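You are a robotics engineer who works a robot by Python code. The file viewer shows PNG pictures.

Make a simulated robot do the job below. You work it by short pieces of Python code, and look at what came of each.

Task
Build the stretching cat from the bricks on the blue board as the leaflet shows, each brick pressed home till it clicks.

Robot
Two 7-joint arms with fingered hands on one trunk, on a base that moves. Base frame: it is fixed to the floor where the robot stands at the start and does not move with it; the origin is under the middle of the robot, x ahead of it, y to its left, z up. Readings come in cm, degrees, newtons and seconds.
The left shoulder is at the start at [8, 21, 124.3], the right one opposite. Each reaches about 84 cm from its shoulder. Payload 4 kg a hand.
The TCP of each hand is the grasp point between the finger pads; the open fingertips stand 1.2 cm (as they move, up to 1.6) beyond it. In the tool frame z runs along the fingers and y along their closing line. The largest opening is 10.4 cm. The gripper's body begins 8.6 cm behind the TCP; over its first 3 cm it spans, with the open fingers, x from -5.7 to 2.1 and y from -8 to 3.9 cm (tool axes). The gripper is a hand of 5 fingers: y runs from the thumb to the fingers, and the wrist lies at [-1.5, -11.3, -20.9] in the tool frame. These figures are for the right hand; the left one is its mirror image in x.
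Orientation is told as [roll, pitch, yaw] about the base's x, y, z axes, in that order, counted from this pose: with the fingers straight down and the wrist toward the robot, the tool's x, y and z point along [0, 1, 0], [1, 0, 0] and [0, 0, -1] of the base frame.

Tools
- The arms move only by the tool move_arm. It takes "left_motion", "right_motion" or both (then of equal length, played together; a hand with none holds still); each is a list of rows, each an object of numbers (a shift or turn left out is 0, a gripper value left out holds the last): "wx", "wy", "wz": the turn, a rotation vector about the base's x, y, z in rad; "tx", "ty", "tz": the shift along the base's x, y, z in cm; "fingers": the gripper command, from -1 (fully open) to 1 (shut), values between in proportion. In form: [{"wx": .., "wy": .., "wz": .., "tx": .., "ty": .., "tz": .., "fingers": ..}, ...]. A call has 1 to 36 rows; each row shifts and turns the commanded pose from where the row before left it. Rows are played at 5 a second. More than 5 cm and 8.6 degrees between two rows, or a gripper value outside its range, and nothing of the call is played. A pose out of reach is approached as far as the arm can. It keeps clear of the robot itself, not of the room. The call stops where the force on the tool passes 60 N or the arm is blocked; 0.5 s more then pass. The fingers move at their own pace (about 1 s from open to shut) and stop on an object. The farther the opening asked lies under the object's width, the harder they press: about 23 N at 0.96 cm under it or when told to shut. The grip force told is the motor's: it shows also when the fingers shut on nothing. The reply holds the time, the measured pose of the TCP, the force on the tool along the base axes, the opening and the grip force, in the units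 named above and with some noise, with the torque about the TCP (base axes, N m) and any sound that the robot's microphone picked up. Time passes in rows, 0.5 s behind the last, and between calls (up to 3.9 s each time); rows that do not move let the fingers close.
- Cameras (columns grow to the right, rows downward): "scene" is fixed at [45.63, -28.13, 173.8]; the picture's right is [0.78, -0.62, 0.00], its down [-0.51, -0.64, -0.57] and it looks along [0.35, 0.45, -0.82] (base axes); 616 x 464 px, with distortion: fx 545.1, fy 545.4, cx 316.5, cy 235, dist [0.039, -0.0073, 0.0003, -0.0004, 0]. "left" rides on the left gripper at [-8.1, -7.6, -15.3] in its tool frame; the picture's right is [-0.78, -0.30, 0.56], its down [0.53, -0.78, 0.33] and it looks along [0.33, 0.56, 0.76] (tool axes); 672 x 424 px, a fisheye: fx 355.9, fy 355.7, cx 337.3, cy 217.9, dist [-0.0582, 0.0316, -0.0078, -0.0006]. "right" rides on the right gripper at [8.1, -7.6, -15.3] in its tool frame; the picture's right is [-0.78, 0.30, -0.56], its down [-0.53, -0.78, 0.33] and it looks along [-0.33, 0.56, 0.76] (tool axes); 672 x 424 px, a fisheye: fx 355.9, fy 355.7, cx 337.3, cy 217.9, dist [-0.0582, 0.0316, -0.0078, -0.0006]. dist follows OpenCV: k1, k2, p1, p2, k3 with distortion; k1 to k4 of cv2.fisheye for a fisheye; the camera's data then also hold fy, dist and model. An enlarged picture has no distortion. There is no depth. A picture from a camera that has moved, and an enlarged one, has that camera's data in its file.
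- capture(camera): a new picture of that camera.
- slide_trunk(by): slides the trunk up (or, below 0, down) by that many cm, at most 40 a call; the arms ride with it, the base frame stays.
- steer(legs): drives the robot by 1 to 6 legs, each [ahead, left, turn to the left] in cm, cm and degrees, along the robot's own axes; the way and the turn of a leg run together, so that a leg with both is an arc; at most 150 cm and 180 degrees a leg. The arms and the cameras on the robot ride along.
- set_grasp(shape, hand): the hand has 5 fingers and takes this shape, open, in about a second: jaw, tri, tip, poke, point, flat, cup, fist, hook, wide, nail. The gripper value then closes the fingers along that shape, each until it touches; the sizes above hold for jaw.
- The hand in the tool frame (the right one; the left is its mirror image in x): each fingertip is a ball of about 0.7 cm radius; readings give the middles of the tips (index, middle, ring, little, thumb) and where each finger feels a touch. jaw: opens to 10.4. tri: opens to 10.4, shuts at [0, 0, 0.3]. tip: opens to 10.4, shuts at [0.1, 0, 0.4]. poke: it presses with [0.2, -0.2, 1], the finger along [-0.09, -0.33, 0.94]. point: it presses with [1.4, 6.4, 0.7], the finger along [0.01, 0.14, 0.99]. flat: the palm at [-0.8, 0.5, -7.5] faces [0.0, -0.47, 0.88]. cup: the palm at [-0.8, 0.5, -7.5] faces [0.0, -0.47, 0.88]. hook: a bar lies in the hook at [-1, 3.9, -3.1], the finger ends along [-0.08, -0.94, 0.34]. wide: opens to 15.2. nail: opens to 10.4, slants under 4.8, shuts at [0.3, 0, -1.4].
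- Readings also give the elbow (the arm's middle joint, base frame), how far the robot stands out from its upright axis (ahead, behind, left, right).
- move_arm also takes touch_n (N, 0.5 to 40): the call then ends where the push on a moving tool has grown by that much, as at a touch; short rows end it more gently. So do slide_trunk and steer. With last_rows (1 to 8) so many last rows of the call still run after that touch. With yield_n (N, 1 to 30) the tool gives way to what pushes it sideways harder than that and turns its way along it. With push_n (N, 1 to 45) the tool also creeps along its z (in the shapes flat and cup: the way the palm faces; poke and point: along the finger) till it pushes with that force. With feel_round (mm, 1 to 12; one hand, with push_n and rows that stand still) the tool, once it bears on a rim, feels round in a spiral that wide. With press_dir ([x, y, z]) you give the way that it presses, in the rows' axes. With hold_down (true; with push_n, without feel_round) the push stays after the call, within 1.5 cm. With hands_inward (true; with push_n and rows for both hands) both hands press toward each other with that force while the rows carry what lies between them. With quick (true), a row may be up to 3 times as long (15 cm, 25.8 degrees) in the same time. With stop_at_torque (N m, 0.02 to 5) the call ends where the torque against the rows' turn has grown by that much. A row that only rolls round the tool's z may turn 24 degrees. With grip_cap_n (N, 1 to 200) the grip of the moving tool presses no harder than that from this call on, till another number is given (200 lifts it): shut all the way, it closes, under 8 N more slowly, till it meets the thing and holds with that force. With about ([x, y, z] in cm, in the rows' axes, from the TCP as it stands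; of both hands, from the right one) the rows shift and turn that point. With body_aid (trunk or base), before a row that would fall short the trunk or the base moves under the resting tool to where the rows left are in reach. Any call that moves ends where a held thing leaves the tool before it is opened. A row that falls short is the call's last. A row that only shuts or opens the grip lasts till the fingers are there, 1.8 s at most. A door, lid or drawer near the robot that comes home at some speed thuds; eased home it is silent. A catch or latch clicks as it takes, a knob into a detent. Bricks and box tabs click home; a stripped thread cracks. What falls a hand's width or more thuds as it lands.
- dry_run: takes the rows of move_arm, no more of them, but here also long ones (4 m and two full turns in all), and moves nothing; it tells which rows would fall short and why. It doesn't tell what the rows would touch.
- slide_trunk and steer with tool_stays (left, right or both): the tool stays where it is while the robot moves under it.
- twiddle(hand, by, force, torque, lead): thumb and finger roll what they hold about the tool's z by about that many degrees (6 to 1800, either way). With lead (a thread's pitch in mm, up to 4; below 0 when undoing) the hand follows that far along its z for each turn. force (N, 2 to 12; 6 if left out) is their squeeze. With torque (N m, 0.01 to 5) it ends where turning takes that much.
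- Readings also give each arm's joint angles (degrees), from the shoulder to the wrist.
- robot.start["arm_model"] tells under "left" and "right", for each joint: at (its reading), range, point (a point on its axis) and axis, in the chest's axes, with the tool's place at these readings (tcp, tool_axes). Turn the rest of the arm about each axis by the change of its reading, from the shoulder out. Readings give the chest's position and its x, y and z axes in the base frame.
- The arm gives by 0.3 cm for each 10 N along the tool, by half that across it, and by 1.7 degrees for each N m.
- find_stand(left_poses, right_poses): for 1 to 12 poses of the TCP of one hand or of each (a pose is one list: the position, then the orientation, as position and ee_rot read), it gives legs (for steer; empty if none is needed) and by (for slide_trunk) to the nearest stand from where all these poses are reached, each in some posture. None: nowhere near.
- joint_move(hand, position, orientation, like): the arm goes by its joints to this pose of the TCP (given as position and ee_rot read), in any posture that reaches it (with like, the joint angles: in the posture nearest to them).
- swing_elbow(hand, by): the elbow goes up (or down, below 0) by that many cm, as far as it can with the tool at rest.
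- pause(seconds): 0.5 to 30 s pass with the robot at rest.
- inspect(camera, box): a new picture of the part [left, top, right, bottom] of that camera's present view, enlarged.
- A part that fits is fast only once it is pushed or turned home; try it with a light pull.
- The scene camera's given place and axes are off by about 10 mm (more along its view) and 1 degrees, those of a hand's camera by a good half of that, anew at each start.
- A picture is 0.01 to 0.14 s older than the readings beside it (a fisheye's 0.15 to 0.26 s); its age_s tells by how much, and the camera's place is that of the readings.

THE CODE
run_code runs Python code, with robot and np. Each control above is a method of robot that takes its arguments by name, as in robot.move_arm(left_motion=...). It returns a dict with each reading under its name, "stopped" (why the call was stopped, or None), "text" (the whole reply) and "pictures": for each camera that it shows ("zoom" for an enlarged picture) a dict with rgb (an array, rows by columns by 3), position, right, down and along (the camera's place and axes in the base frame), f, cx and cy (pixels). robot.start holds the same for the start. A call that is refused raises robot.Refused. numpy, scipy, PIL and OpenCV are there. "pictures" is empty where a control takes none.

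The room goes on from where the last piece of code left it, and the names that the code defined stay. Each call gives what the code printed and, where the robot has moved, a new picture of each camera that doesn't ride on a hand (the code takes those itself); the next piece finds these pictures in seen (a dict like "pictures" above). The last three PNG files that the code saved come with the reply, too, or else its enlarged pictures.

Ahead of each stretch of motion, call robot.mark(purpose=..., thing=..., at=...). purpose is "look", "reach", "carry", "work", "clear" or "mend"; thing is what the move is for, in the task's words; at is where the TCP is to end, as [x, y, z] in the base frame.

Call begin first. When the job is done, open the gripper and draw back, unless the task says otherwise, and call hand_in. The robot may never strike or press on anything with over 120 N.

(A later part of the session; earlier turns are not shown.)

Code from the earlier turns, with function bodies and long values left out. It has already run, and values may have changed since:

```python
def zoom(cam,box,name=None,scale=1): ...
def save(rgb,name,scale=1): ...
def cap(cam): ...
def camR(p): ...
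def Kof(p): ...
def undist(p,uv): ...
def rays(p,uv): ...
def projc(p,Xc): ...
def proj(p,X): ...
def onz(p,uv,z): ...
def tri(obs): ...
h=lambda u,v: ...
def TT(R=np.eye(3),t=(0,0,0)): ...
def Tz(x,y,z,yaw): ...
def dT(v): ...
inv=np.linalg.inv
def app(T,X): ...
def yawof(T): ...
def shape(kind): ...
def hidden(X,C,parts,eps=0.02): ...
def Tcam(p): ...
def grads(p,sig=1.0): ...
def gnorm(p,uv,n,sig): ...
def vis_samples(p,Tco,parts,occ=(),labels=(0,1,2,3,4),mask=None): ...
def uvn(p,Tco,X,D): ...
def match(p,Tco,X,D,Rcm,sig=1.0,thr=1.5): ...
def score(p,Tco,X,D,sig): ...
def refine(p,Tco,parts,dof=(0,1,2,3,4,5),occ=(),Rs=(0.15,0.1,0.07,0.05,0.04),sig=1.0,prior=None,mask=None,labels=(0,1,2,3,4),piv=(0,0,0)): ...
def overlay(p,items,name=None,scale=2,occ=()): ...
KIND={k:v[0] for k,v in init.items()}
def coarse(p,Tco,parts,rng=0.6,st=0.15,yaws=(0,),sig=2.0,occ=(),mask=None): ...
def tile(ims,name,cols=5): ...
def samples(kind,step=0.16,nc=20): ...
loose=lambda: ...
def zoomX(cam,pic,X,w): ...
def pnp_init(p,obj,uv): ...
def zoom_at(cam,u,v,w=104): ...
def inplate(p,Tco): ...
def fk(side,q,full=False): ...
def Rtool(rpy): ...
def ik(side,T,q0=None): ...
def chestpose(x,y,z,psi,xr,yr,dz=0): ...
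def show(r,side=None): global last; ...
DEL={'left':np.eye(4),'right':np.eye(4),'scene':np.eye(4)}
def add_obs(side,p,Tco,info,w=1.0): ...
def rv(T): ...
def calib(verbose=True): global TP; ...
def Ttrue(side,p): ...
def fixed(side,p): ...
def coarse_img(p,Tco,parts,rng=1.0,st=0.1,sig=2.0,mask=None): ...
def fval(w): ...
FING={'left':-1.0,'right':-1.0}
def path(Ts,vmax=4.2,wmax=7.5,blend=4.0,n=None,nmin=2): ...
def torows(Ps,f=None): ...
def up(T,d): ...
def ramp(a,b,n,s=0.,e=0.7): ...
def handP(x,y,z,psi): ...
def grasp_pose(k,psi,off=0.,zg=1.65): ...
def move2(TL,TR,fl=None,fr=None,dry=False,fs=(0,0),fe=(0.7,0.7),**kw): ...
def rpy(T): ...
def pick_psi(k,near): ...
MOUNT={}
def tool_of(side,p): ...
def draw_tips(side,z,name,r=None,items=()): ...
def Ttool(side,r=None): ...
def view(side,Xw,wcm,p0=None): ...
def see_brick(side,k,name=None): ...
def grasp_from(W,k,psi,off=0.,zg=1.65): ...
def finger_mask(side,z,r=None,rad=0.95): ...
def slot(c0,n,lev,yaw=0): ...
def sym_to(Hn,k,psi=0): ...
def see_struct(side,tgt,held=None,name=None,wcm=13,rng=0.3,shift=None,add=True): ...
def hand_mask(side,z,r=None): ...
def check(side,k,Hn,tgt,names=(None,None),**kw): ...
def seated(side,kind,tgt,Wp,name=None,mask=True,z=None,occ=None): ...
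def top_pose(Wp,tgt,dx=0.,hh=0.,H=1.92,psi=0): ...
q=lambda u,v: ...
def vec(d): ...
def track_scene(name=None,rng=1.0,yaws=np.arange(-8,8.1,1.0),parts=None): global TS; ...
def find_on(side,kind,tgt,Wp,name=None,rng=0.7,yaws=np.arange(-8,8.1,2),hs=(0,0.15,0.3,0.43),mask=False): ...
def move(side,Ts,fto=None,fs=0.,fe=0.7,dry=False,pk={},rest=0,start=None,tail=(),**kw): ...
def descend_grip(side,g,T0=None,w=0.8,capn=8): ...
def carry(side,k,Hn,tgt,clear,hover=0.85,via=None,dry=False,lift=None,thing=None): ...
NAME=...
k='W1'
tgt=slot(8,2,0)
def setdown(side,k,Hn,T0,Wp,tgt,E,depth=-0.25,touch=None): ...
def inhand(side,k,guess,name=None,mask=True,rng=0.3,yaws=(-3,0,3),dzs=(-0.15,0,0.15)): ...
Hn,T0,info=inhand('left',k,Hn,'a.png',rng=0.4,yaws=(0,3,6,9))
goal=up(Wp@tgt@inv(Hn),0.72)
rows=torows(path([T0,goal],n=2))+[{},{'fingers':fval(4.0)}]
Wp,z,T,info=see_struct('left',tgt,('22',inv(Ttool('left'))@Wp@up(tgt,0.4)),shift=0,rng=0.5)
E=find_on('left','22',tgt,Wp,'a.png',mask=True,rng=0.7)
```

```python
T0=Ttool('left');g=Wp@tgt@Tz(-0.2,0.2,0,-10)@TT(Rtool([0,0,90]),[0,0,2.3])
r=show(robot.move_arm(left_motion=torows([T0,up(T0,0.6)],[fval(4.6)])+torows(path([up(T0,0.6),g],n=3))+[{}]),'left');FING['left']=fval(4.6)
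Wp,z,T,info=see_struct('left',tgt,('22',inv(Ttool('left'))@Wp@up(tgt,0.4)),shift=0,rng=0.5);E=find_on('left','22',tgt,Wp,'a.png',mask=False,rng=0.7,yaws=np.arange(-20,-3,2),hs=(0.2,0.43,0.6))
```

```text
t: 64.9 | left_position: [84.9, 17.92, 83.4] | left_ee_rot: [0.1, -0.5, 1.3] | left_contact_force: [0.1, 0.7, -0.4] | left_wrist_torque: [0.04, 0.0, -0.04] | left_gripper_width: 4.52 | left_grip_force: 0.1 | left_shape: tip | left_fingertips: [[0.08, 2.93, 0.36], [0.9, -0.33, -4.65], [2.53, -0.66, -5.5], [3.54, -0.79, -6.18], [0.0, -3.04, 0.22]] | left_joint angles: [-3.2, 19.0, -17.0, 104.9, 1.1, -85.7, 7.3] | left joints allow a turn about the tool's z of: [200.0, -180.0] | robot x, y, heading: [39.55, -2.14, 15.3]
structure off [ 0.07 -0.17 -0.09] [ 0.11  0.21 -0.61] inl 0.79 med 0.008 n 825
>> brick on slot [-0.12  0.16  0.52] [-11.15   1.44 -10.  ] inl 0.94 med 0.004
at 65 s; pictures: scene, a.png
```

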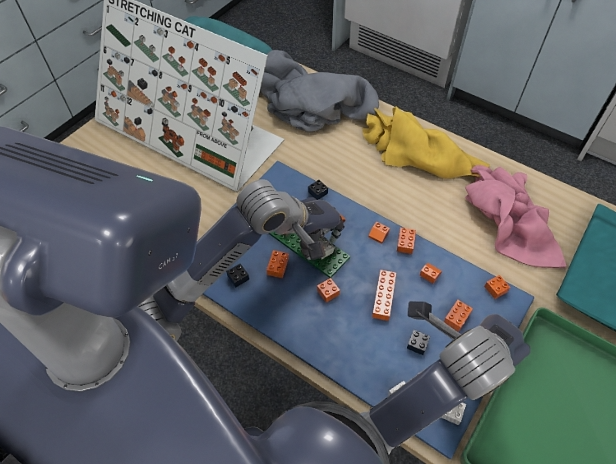

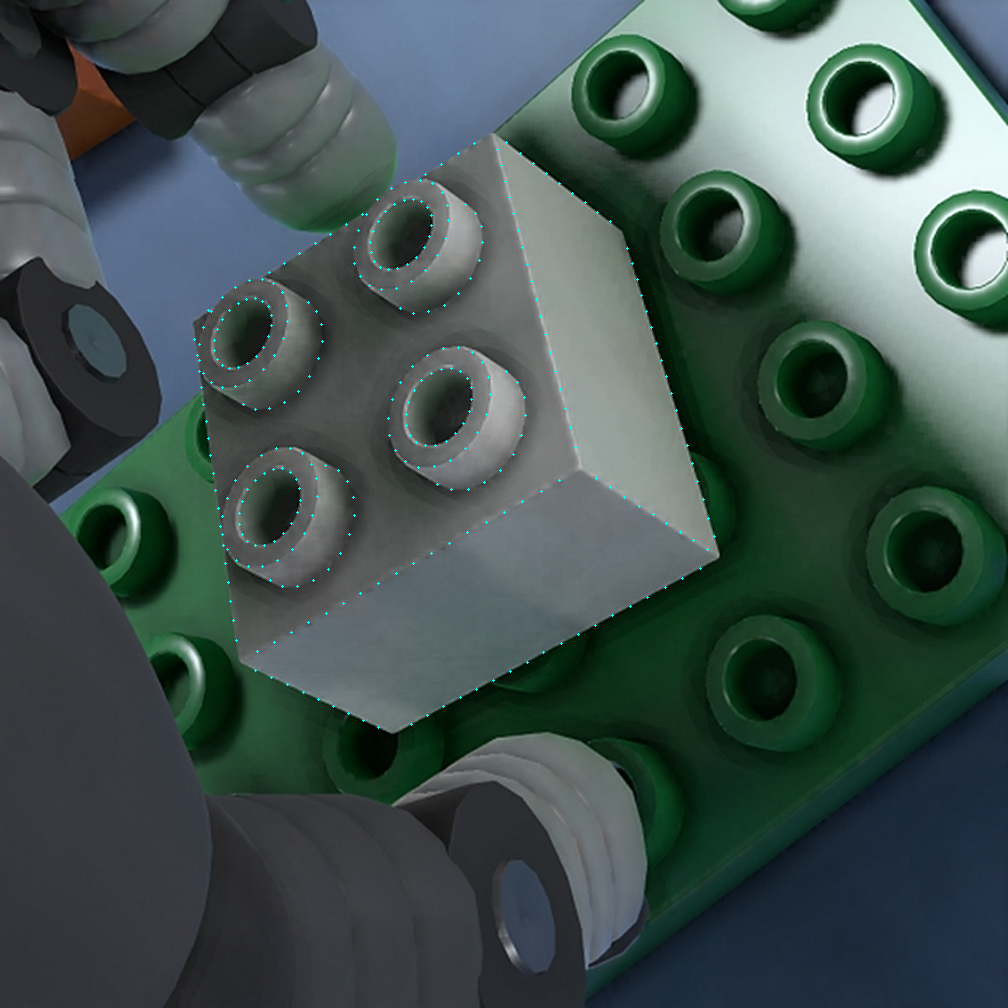

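```python
Wb=Wp@tgt@E;T0=Ttool('left');g=Wb@TT(Rtool([0,0,90]),[0.05,0.15,1.75])
robot.mark(purpose='mend',thing='white 2x2 brick',at=list(g[:3,3]))
rows=torows(path([T0,g],n=3))+[{},{'fingers':fval(0.8)}]
r=show(robot.move_arm(left_motion=rows,grip_cap_n=8),'left');FING['left']=fval(0.8)
Hn,T0,info=inhand('left',k,inv(Ttool('left'))@Wb,'a.png',rng=0.4)
```

```text
t: 67.1 | left_position: [85.46, 17.63, 83.73] | left_ee_rot: [0.7, 10.9, 1.4] | left_contact_force: [0.5, 2.9, 5.4] | left_mean force: [0.05, 0.42, 1.37] | left_wrist_torque: [0.19, -0.08, 0.07] | left_gripper_width: 1.66 | left_grip_force: 8.0 | left_shape: tip | left_fingertips: [[-0.01, 1.71, 0.43], [0.78, -0.16, -5.22], [2.48, -0.63, -6.15], [3.64, -0.74, -6.55], [0.04, -1.89, 0.4]] | left_joint angles: [-5.6, 29.7, -16.5, 95.2, 4.1, -97.8, 9.0] | left joints allow a turn about the tool's z of: [130.0, -130.0] | robot x, y, heading: [39.55, -2.14, 15.3]
W1 in hand [ 0.26 -0.1   1.75] rot [-0.44  5.41 -0.39] change [-0.14  0.31  0.16] [-0.22  5.39 -0.  ] inl 0.93 med 0.004
at 67 s; pictures: scene, a.png
```

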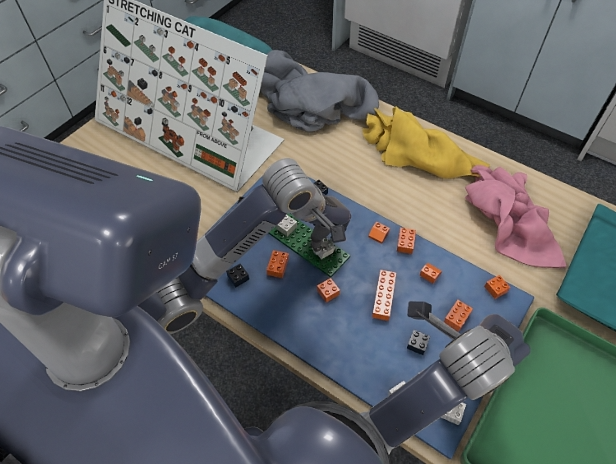

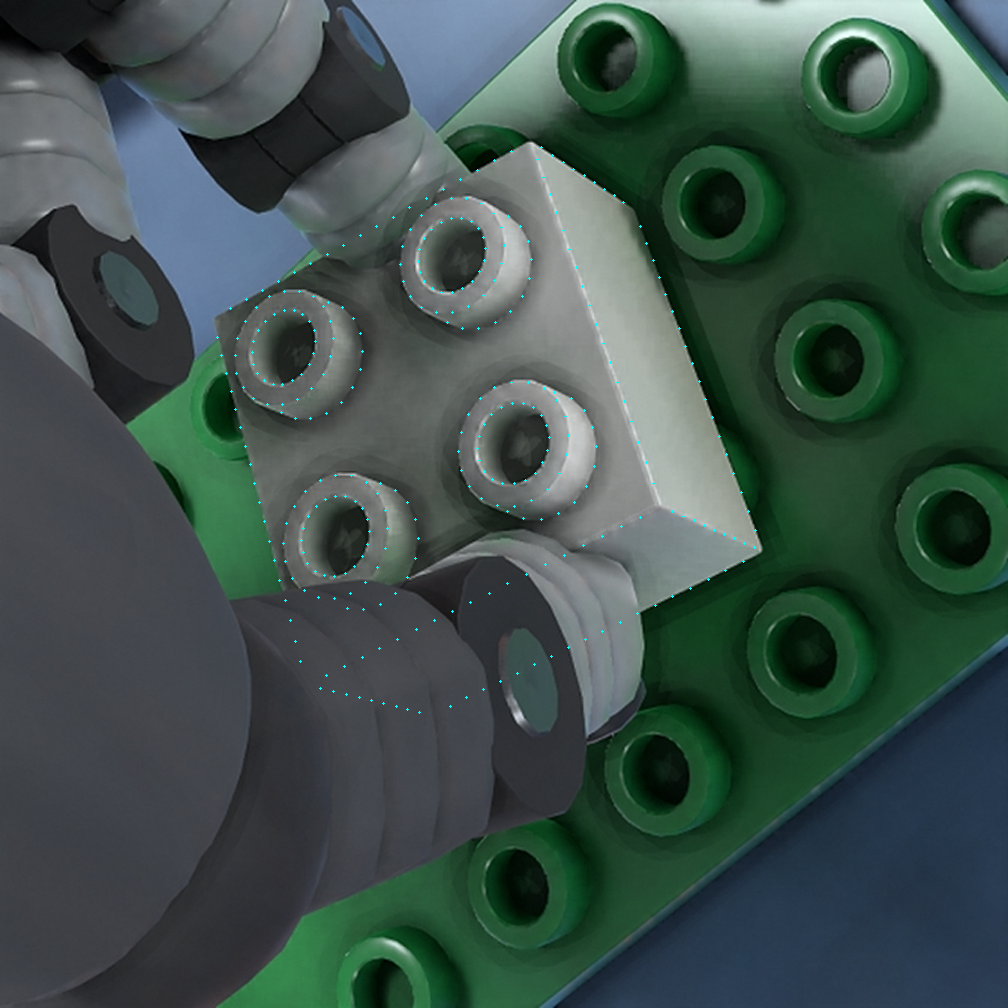

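```python
goal=up(Wp@tgt@inv(Hn),0.9)
r=move('left',[up(T0,1.2),up(goal,0.4),goal],rest=2,start=T0,pk=dict(blend=0.8))
Hn,T0,Wp,ob,E=check('left',k,Hn,tgt,('a.png',None),shift=0,rng=0.6)
```

```text
t: 69.1 | left_position: [84.49, 17.73, 84.72] | left_ee_rot: [-5.0, -1.0, 11.7] | left_contact_force: [-0.1, 2.7, 7.0] | left_mean force: [-2.65, 3.46, 12.18] | left_wrist_torque: [-0.16, 0.11, -0.03] | left_gripper_width: 1.4 | left_grip_force: 5.0 | left_shape: tip | left_fingertips: [[-0.14, 0.71, 0.15], [0.78, -0.34, -5.48], [2.52, -0.59, -6.3], [3.67, -0.67, -6.83], [-0.01, -1.05, 0.19]] | left_touch: [[-0.12, 0.69, 0.79], -, -, -, [-0.09, -0.83, 0.28]] | left_joint angles: [-5.5, 18.9, -15.5, 107.1, -2.2, -87.7, 19.1] | left joints allow a turn about the tool's z of: [210.0, -60.0] | robot x, y, heading: [39.54, -2.13, 15.3]
W1 in hand [ 0.39 -0.06  1.57] rot [-2.59  7.89 -3.81] change [-0.15  0.04  0.16] [-1.99  2.49 -3.51] inl 0.31 med 0.011
structure off [-0.07 -0.58 -0.1 ] [ 0.3   0.24 -0.39] inl 0.78 med 0.009 n 1050
>> brick vs slot [-0.26  0.27  1.58] [-1.87  2.63 -3.45]
at 69 s; pictures: scene, a.png
```

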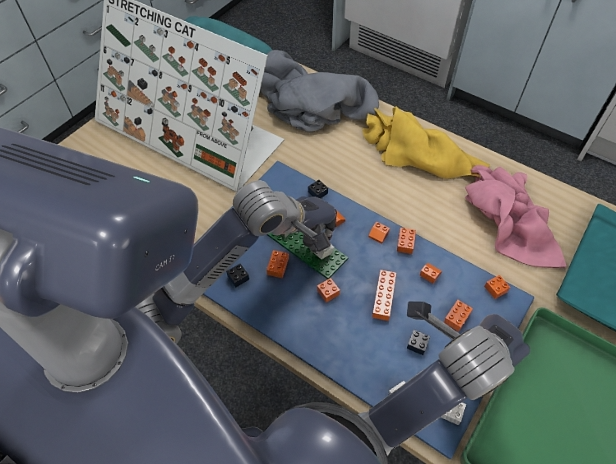

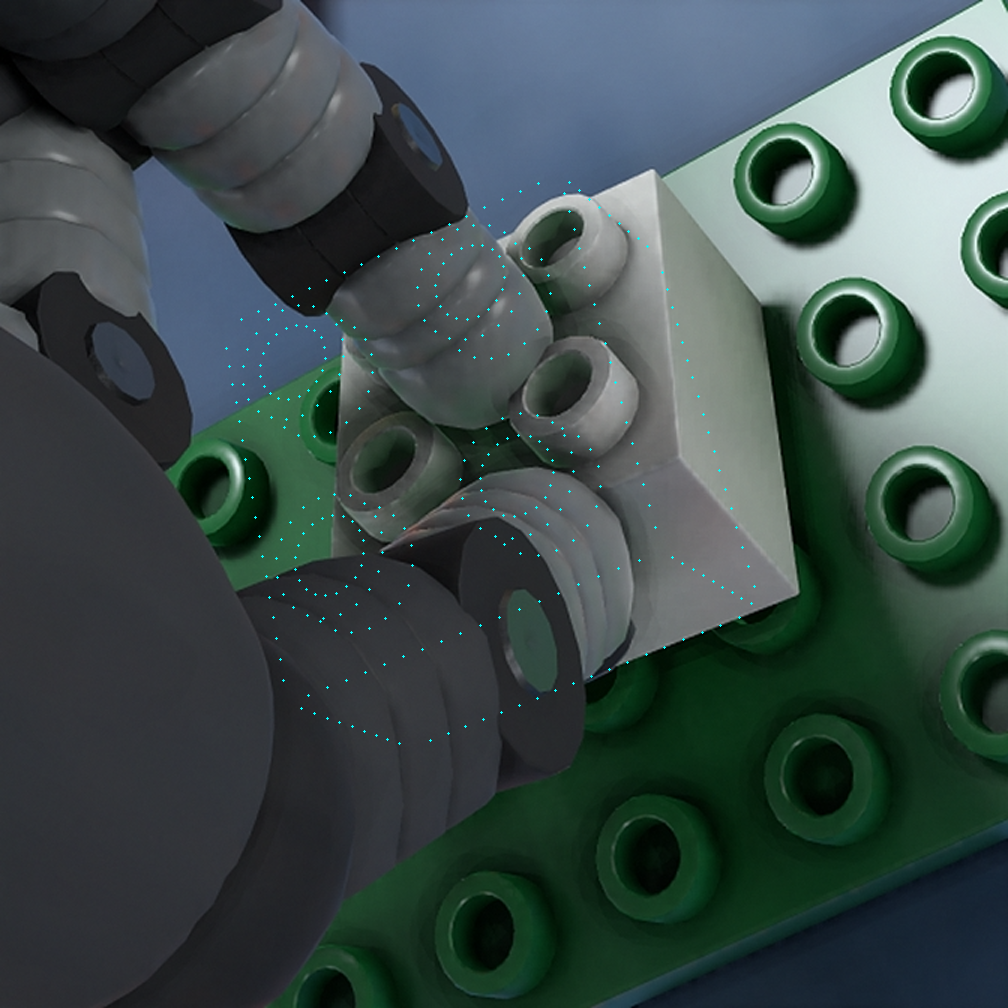

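```python
T0=Ttool('left')
r=show(robot.move_arm(left_motion=[{'tz':1.0},{'tz':1.2,'fingers':fval(4.6)},{},{}]),'left');FING['left']=fval(4.6)
track_scene()
Wp,z,T,info=see_struct('left',tgt,('22',inv(Ttool('left'))@Wp@up(tgt,0.4)),shift=0,rng=0.7,name='b.png')
z=view('left',app(Wp@tgt,[0,0,1]),7.5);save(z['rgb'],'a.png',1.5)
```

```text
t: 70.4 | left_position: [84.42, 17.56, 86.35] | left_ee_rot: [-4.9, -0.2, 11.4] | left_contact_force: [-0.3, 0.3, 0.4] | left_mean force: [0.26, 0.22, 0.01] | left_wrist_torque: [0.0, 0.0, 0.0] | left_gripper_width: 4.53 | left_grip_force: 0.1 | left_shape: tip | left_fingertips: [[0.0, 3.0, 0.39], [0.9, -0.34, -4.72], [2.47, -0.66, -5.53], [3.62, -0.84, -6.17], [-0.01, -3.11, 0.3]] | left_joint angles: [-5.8, 21.4, -15.4, 108.3, -1.4, -92.0, 19.0] | left joints allow a turn about the tool's z of: [210.0, -180.0] | robot x, y, heading: [39.55, -2.14, 15.3]
plate moved [-0.01 -0.51] -0.5 | from start [ 0.01 -0.79] -4.2 inl 0.53
structure off [ 0.01  0.02 -0.14] [0.11 0.24 0.13] inl 0.81 med 0.009 n 928
at 70 s; pictures: scene, b.png, a.png
```

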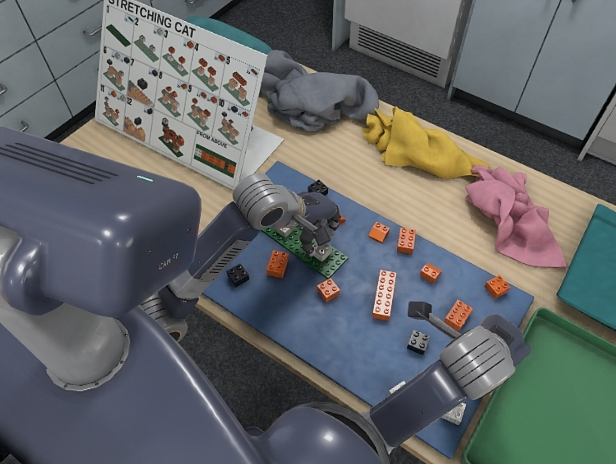

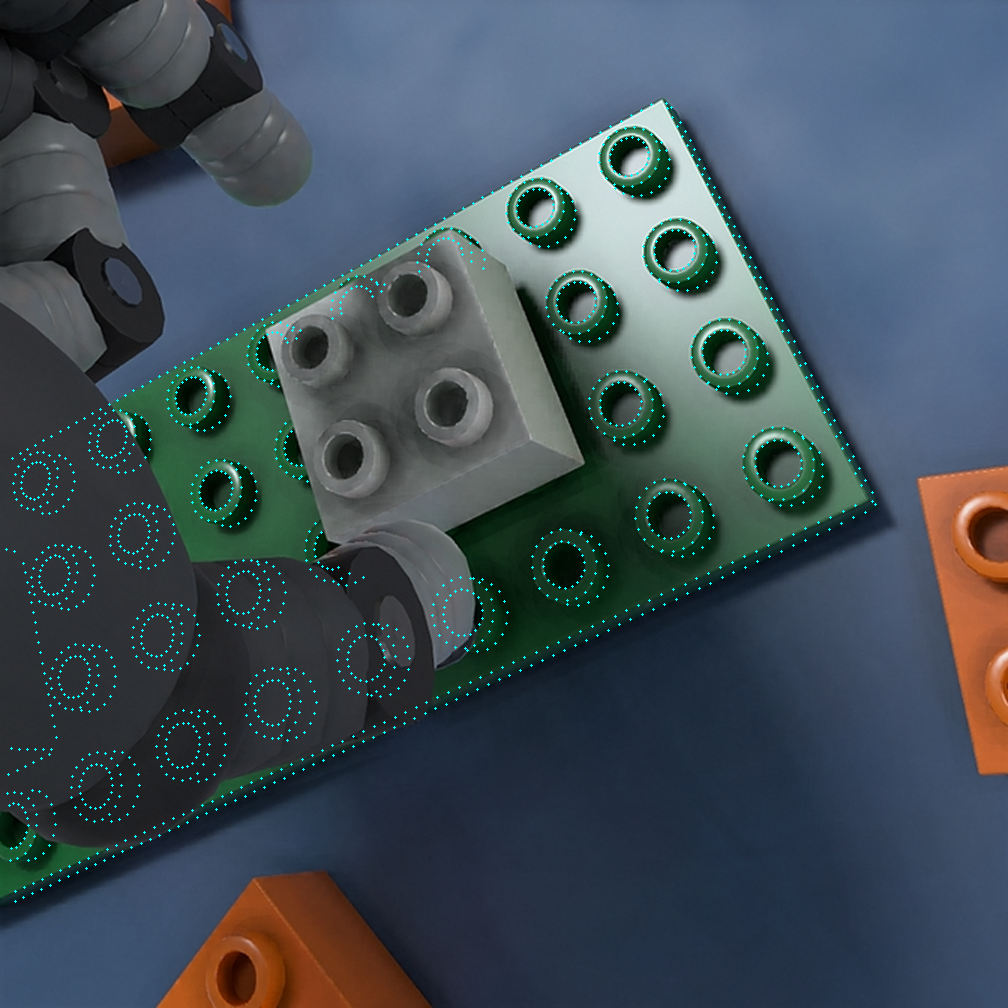

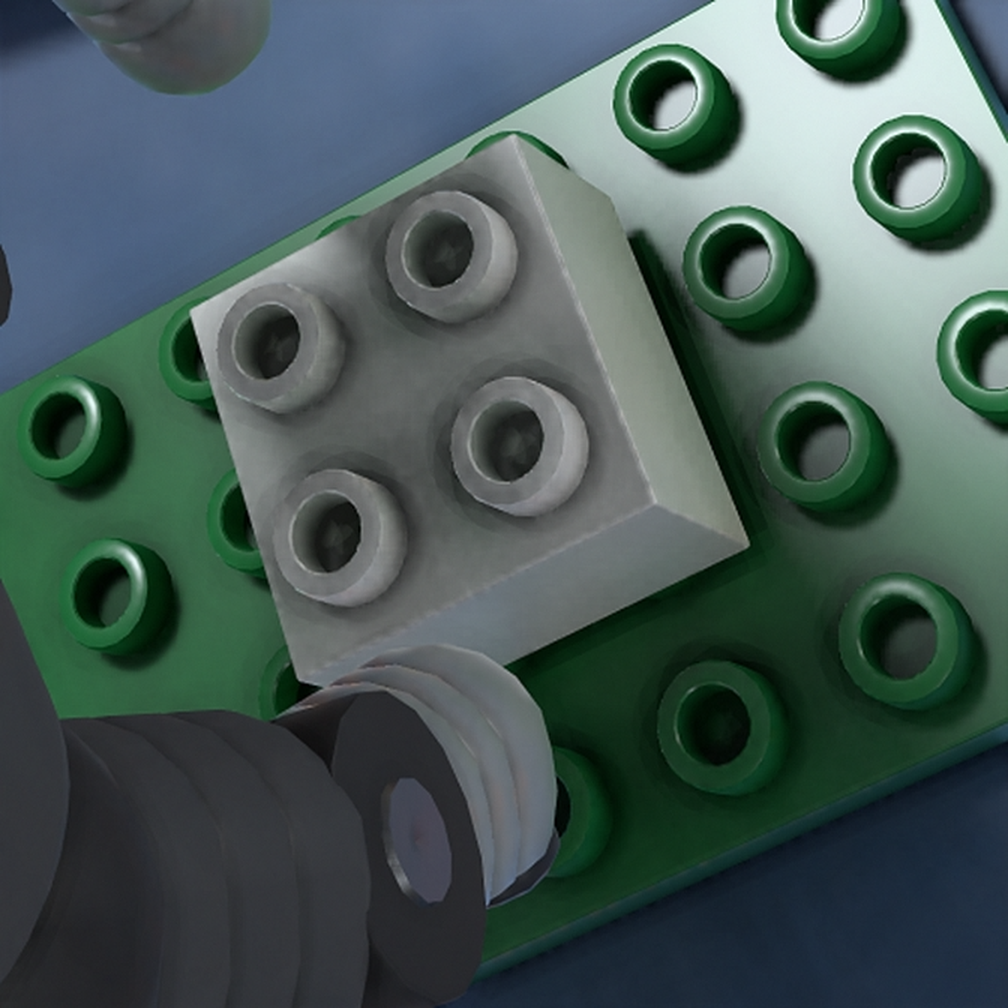

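```python
E=find_on('left','22',tgt,Wp,'a.png',mask=True,rng=0.8,yaws=np.arange(-8,9,2),hs=(0.3,0.43))
```

```text
>> brick on slot [0.06 0.25 0.44] [-0.38 -0.2  -0.44] inl 0.92 med 0.004
at 70 s; pictures: a.png
```

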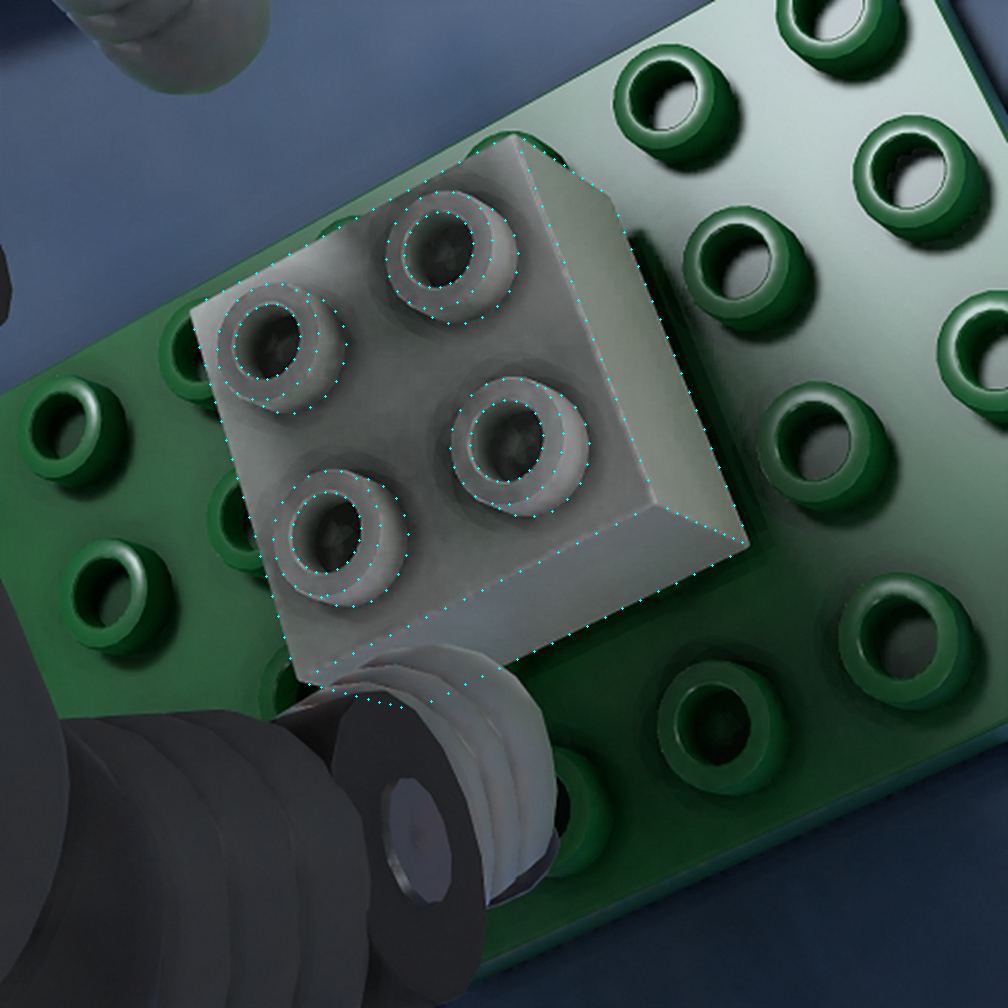

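```python
T0=Ttool('left');g=Wp@tgt@TT(Rtool([0,0,90]),[0.03,0.15,0.43+1.4])
robot.mark(purpose='mend',thing='white 2x2 brick',at=list(g[:3,3]))
rows=torows(path([T0,g],n=3))+[{},{'fingers':fval(0.8)}]
r=show(robot.move_arm(left_motion=rows,grip_cap_n=6),'left');FING['left']=fval(0.8)
Wp,z,T,info=see_struct('left',tgt,('22',inv(Ttool('left'))@Wp@up(tgt,0.4)),shift=0,rng=0.5);E=find_on('left','22',tgt,Wp,'a.png',mask=True,rng=0.5,yaws=(-4,-2,0,2,4),hs=(0.3,0.43))
Hn=inv(Ttool('left'))@Wp@tgt@E;print(Hn[:3,3])
```

```text
t: 72.4 | left_position: [84.68, 17.63, 83.46] | left_ee_rot: [-0.1, -0.4, 11.3] | left_contact_force: [1.3, 1.6, 5.1] | left_mean force: [-0.12, 0.37, 1.57] | left_wrist_torque: [0.05, -0.16, 0.01] | left_gripper_width: 1.98 | left_grip_force: 5.7 | left_shape: tip | left_fingertips: [[-0.04, 1.65, 0.39], [0.81, -0.22, -4.97], [2.58, -0.68, -5.9], [3.6, -0.75, -6.51], [-0.05, -1.89, 0.32]] | left_joint angles: [-6.9, 19.0, -17.5, 105.2, -6.9, -88.1, 19.2] | left joints allow a turn about the tool's z of: [210.0, -180.0] | robot x, y, heading: [39.55, -2.14, 15.3]
structure off [-0.01 -0.04 -0.01] [0.23 0.2  0.07] inl 0.79 med 0.010 n 894
>> brick on slot [0.03 0.2  0.43] [-1.08 -0.08 -0.42] inl 0.93 med 0.004
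[-0.   -0.14  1.57]
at 72 s; pictures: scene, a.png
```

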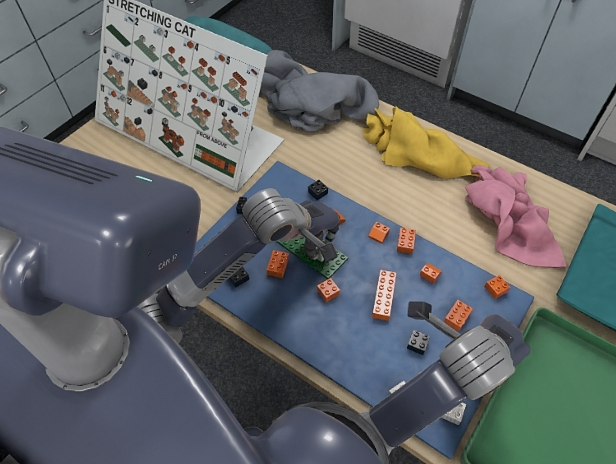

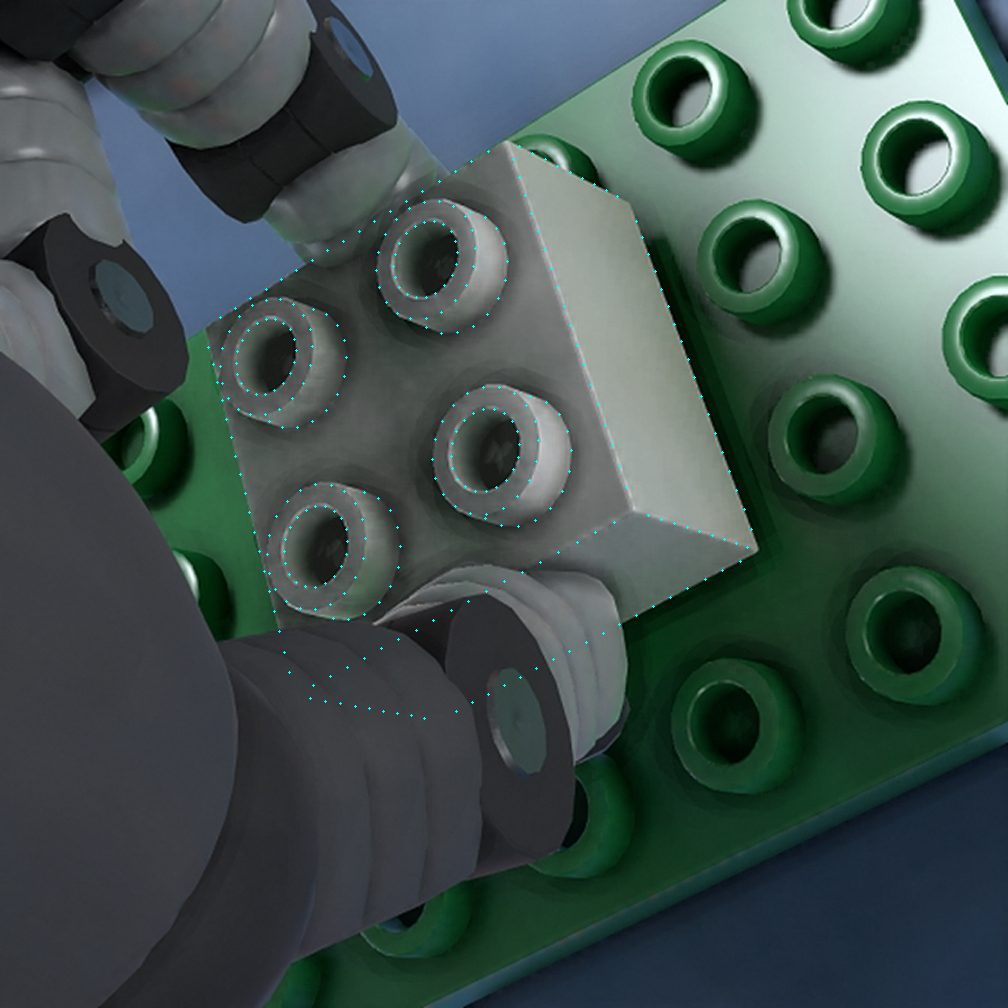

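```python
d=Wp[:3,:3]@np.array([0.05,-0.2,0])
r=show(robot.move_arm(left_motion=[{'tz':0.6},vec(d),{},{}]),'left')
Hn,T0,Wp,ob,E=check('left',k,Hn,tgt,('a.png',None),shift=0)
```

```text
t: 73.5 | left_position: [84.41, 17.44, 84.02] | left_ee_rot: [-0.1, -0.3, 11.3] | left_contact_force: [-0.1, 0.9, -0.1] | left_mean force: [-0.13, -0.07, -0.3] | left_wrist_torque: [0.01, -0.03, -0.01] | left_gripper_width: 1.94 | left_grip_force: 6.3 | left_shape: tip | left_fingertips: [[0.01, 1.7, 0.43], [0.94, -0.28, -5.81], [2.5, -0.49, -6.44], [3.76, -0.49, -7.04], [-0.05, -1.89, 0.32]] | left_touch: [[0.07, 1.42, 0.37], -, -, -, [0.04, -1.62, 0.26]] | left_joint angles: [-7.1, 19.4, -17.6, 105.9, -6.9, -89.3, 19.3] | left joints allow a turn about the tool's z of: [210.0, -180.0] | robot x, y, heading: [39.55, -2.14, 15.3]
W1 in hand [ 0.1  -0.14  1.56] rot [-1.44  0.63 -0.21] change [-0.11 -0.    0.02] [-0.34  0.41  0.41] inl 0.93 med 0.004
structure off [ 0.03 -0.02 -0.15] [ 0.22  0.01 -0.09] inl 0.81 med 0.010 n 863
>> brick vs slot [ 0.06 -0.04  0.92] [-1.6   0.42 -0.08]
at 74 s; pictures: scene, a.png
```

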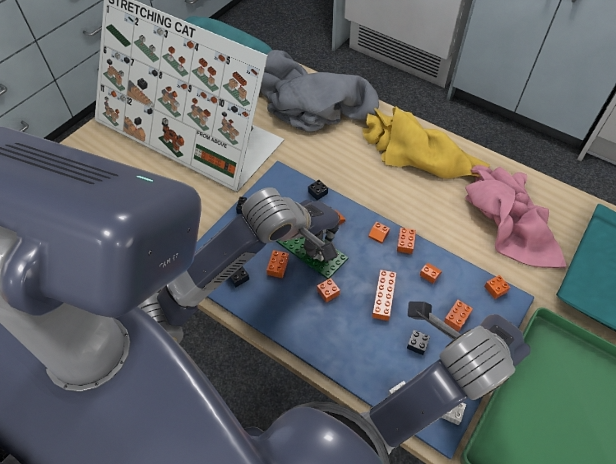

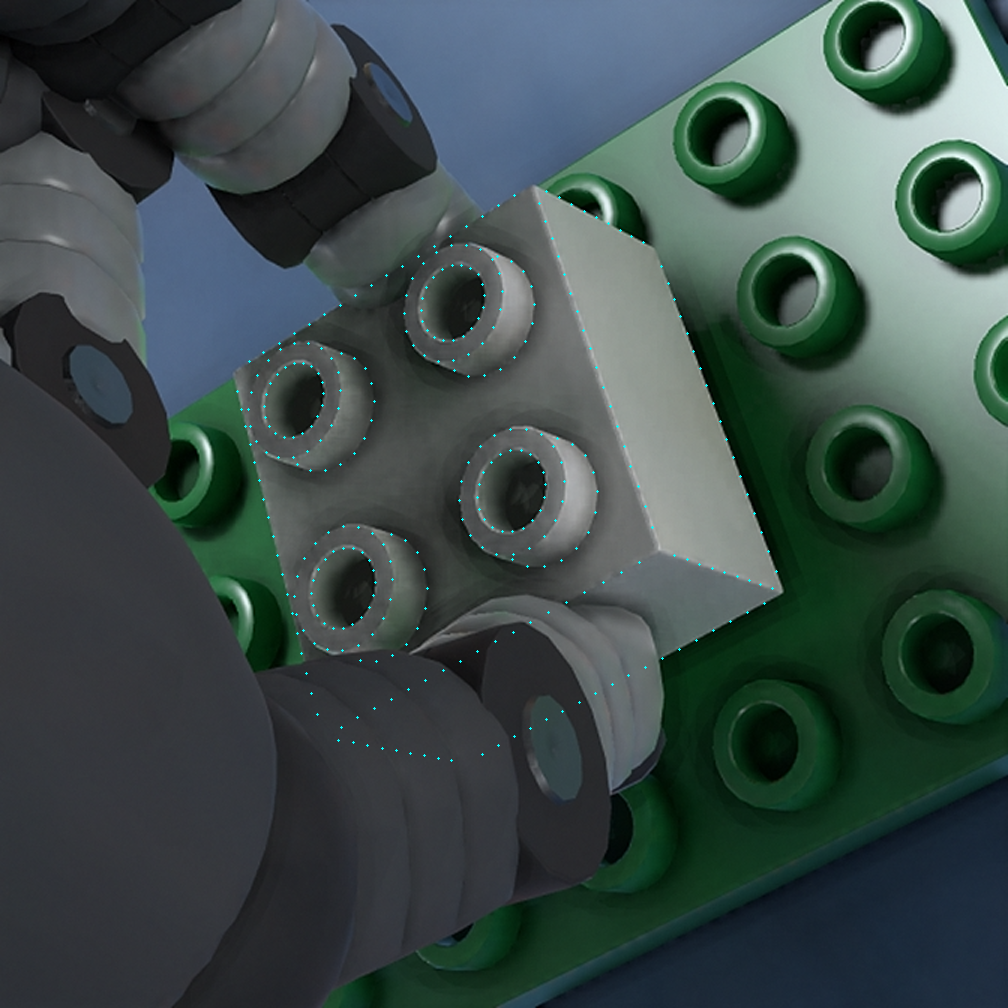

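```python
r=setdown('left',k,Hn,T0,Wp,tgt,E,depth=0.0)
Wp,z,T,info=see_struct('left',tgt,('22',Hn),shift=0);E=find_on('left','22',tgt,Wp,None,mask=True,rng=0.3,yaws=(-2,0,2))
print((inv(Ttool('left'))@Wp@tgt@E)[:3,3])
```

```text
t: 75.0 | left_position: [84.4, 17.65, 83.15] | left_ee_rot: [-0.2, -1.9, 11.5] | left_contact_force: [-1.1, 1.5, 6.8] | left_wrist_torque: [0.12, -0.11, 0.14] | left_gripper_width: 1.99 | left_grip_force: 5.7 | left_shape: tip | left_fingertips: [[0.01, 1.7, 0.43], [0.94, -0.23, -5.91], [2.5, -0.51, -6.61], [3.76, -0.49, -7.04], [-0.05, -1.89, 0.32]] | left_joint angles: [-6.7, 17.0, -17.7, 106.2, -8.0, -85.6, 19.4] | left joints allow a turn about the tool's z of: [210.0, -180.0] | robot x, y, heading: [39.55, -2.14, 15.3]
structure off [-0.02  0.06 -0.08] [0.2  0.13 0.09] inl 0.84 med 0.009 n 841
>> brick on slot [ 0.01 -0.02  0.28] [ 0.33  2.77 -0.25] inl 0.94 med 0.004
[-0.02 -0.15  1.46]
at 75 s; pictures: scene, 290_zoom.png, 292_zoom.png
```

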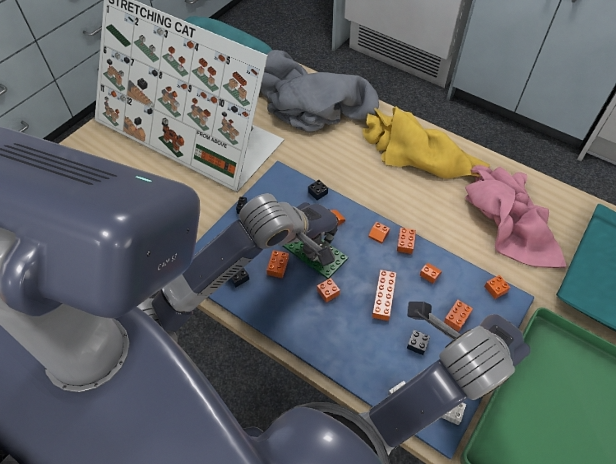

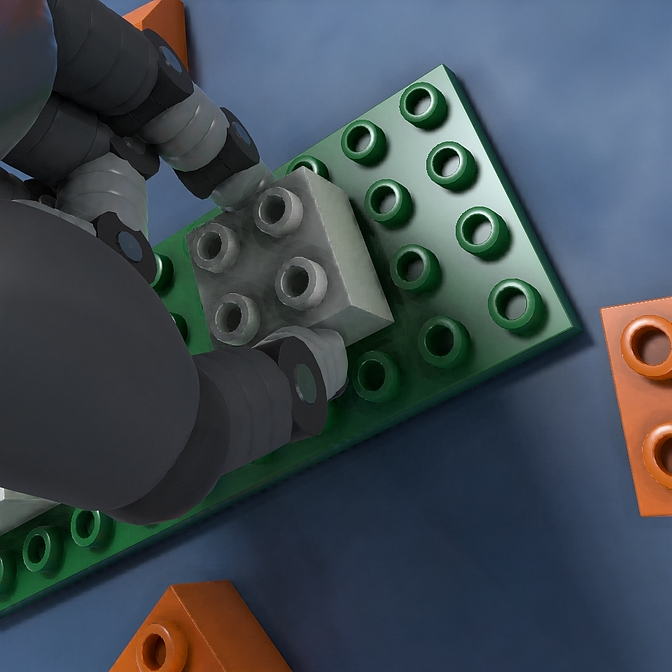

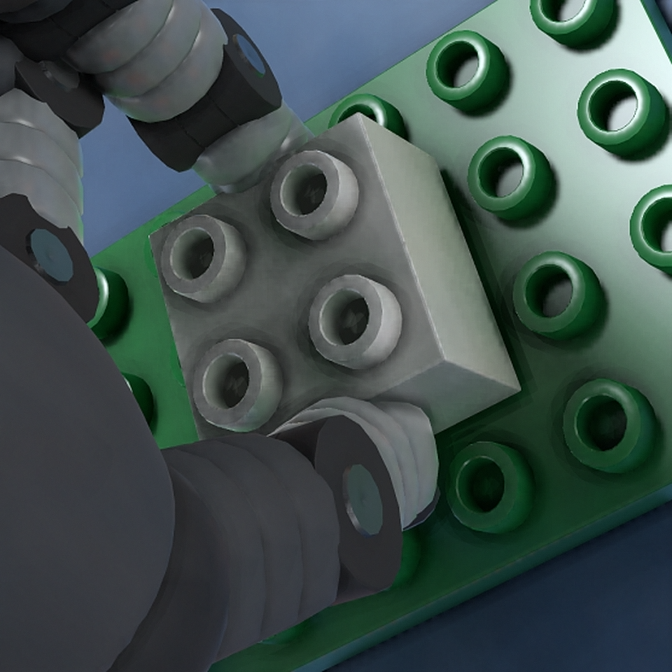

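```python
def release_up(side,Wp,tgt,dx=0.,H=1.92,hh=0.85,w=3.9,sink=None):
    T0=Ttool(side);tp=top_pose(Wp,tgt,dx=dx,hh=hh,H=H)
    sink=0.03*max(0,last[side+'_contact_force'][2])+0.1 if sink is None else sink
    C0=up(T0,-sink);mid=up(T0,(tp[2,3]-T0[2,3])*0.65)
    rows=[{'fingers':fval(w)}]+torows(path([C0,mid,tp],n=3,blend=0.8))
    r=show(robot.move_arm(**{side+'_motion':rows}),side);FING[side]=fval(w);return r
r=release_up('left',Wp,tgt)
Wp,z,T,info=see_struct('left',tgt,('22',inv(Ttool('left'))@Wp@up(tgt,0.3)),shift=0,rng=0.5);E=find_on('left','22',tgt,Wp,None,mask=True,rng=0.4,yaws=(-4,-2,0,2,4))
print((inv(top_pose(Wp,tgt))@Ttool('left'))[:3,3])
```

```text
t: 77.3 | left_position: [84.19, 17.52, 85.69] | left_ee_rot: [-0.1, -0.4, 10.9] | left_contact_force: [0.6, -0.3, 1.0] | left_wrist_torque: [0.03, -0.02, 0.0] | left_gripper_width: 3.82 | left_grip_force: 0.1 | left_shape: tip | left_fingertips: [[0.02, 2.71, 0.36], [0.94, -0.42, -4.71], [2.48, -0.65, -5.58], [3.64, -0.82, -6.18], [0.04, -2.83, 0.27]] | left_joint angles: [-7.2, 21.3, -17.3, 107.7, -6.2, -92.6, 18.5] | left joints allow a turn about the tool's z of: [210.0, -180.0] | robot x, y, heading: [39.55, -2.14, 15.3]
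structure off [-0.13  0.18  0.03] [-0.07  0.14  0.23] inl 0.87 med 0.009 n 925
>> brick on slot [ 0.   -0.02  0.2 ] [-0.64  5.5  -0.37] inl 0.96 med 0.004
[-0.13 -0.24 -0.71]
at 77 s; pictures: scene, 299_zoom.png, 301_zoom.png
```

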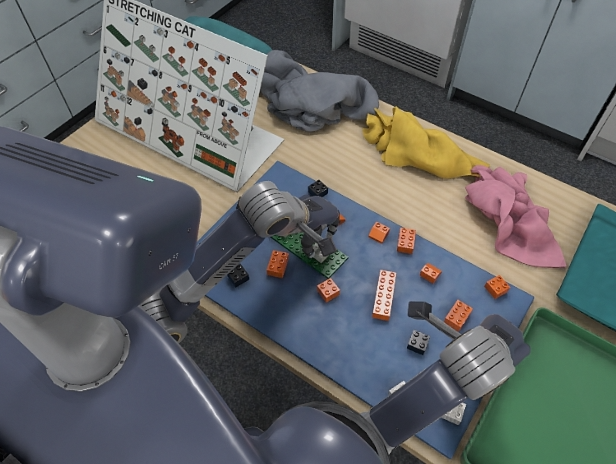

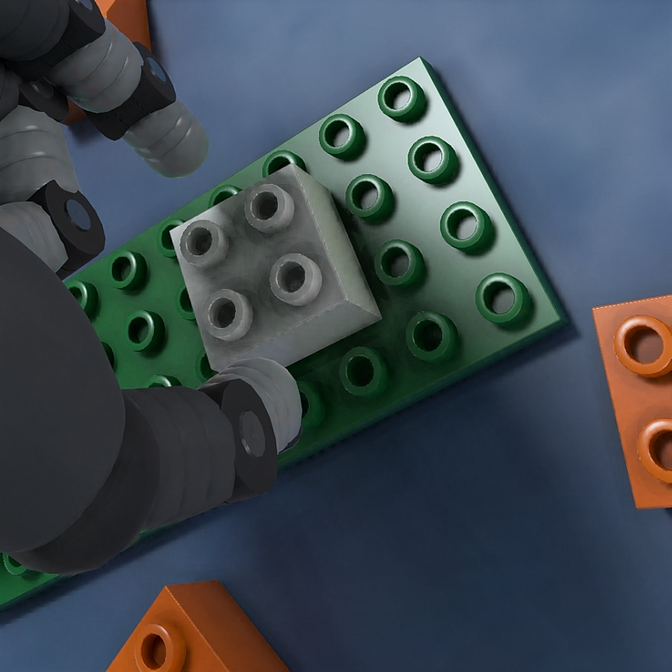

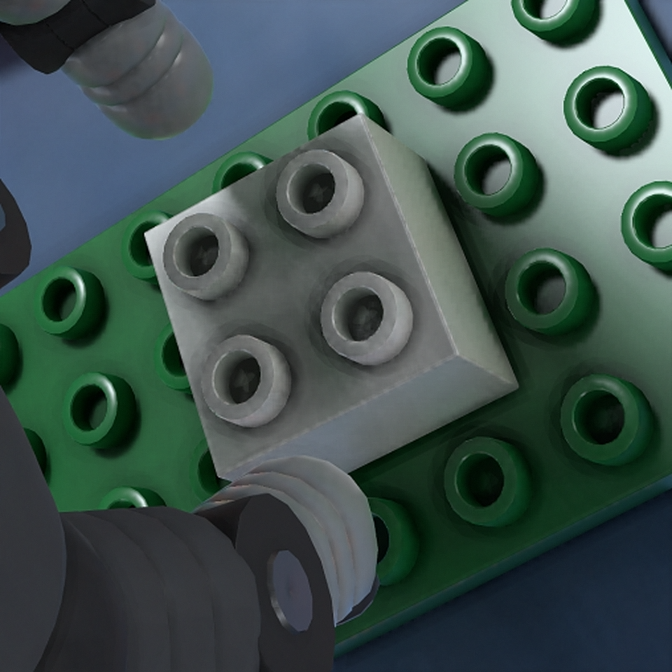

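```python
def top_press(side,k,Wp,tgt,dx=0.,dy=0.,H=1.92,F=18,n=5,w=0.35,psi=0):
    T0=Ttool(side);tp=top_pose(Wp,tgt,dx=dx,H=H,psi=psi);tp[:3,3]+=Wp[:3,1]*(dy+0.05);hh=T0[2,3]-tp[2,3]
    robot.mark(purpose='work',thing=NAME[k],at=list(tp[:3,3]))
    rows=torows([T0,up(tp,max(hh,0.7))],[fval(w+0.6)])+[{'fingers':fval(w)}]
    r=show(robot.move_arm(**{side+'_motion':rows}),side);FING[side]=fval(w)
    r=show(robot.move_arm(**{side+'_motion':[{}]*n},push_n=F),side);return r
r=top_press('left',k,Wp,tgt,dx=-0.05)
Wp,z,T,info=see_struct('left',tgt,('22',inv(Ttool('left'))@Wp@tgt),shift=0,rng=0.5);E=find_on('left','22',tgt,Wp,'a.png',mask=True,rng=0.2,yaws=(0,))
```

```text
t: 78.8 | left_position: [84.4, 17.79, 85.84] | left_ee_rot: [0.4, 0.1, 11.4] | left_contact_force: [0.2, 0.7, 0.2] | left_wrist_torque: [-0.02, 0.01, -0.02] | left_gripper_width: 0.18 | left_grip_force: 0.0 | left_shape: tip | left_fingertips: [[-0.1, 0.77, 0.41], [0.87, -0.29, -4.73], [2.51, -0.73, -5.46], [3.64, -0.82, -6.18], [-0.04, -0.97, 0.29]] | left_joint angles: [-7.2, 22.1, -17.2, 106.8, -6.4, -93.0, 18.6] | left joints allow a turn about the tool's z of: [210.0, -180.0] | robot x, y, heading: [39.55, -2.14, 15.3]
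t: 80.2 | left_position: [84.54, 17.8, 84.52] | left_ee_rot: [0.1, -0.3, 11.5] | left_contact_force: [-1.5, -0.4, 14.7] | left_mean force: [-0.77, 0.08, 8.22] | left_wrist_torque: [-0.06, 0.1, -0.02] | left_gripper_width: 0.26 | left_grip_force: 0.0 | left_shape: tip | left_fingertips: [[-0.17, 0.86, 0.41], [0.75, -0.43, -4.71], [2.51, -0.73, -5.46], [3.61, -0.79, -6.08], [-0.04, -0.97, 0.29]] | left_touch: [[-0.33, 1.08, 1.12], -, -, -, [-0.3, -1.36, 1.14]] | left_joint angles: [-7.0, 20.3, -17.2, 105.8, -6.7, -90.0, 18.8] | left joints allow a turn about the tool's z of: [210.0, -170.0] | robot x, y, heading: [39.54, -2.14, 15.3] | heard: click
structure off [-0.04  0.03 -0.04] [0.18 0.19 0.28] inl 0.83 med 0.009 n 1060
>> brick on slot [-0.    0.01  0.02] [-0.1   0.09 -0.38] inl 0.91 med 0.003
at 80 s; pictures: scene, a.png
```

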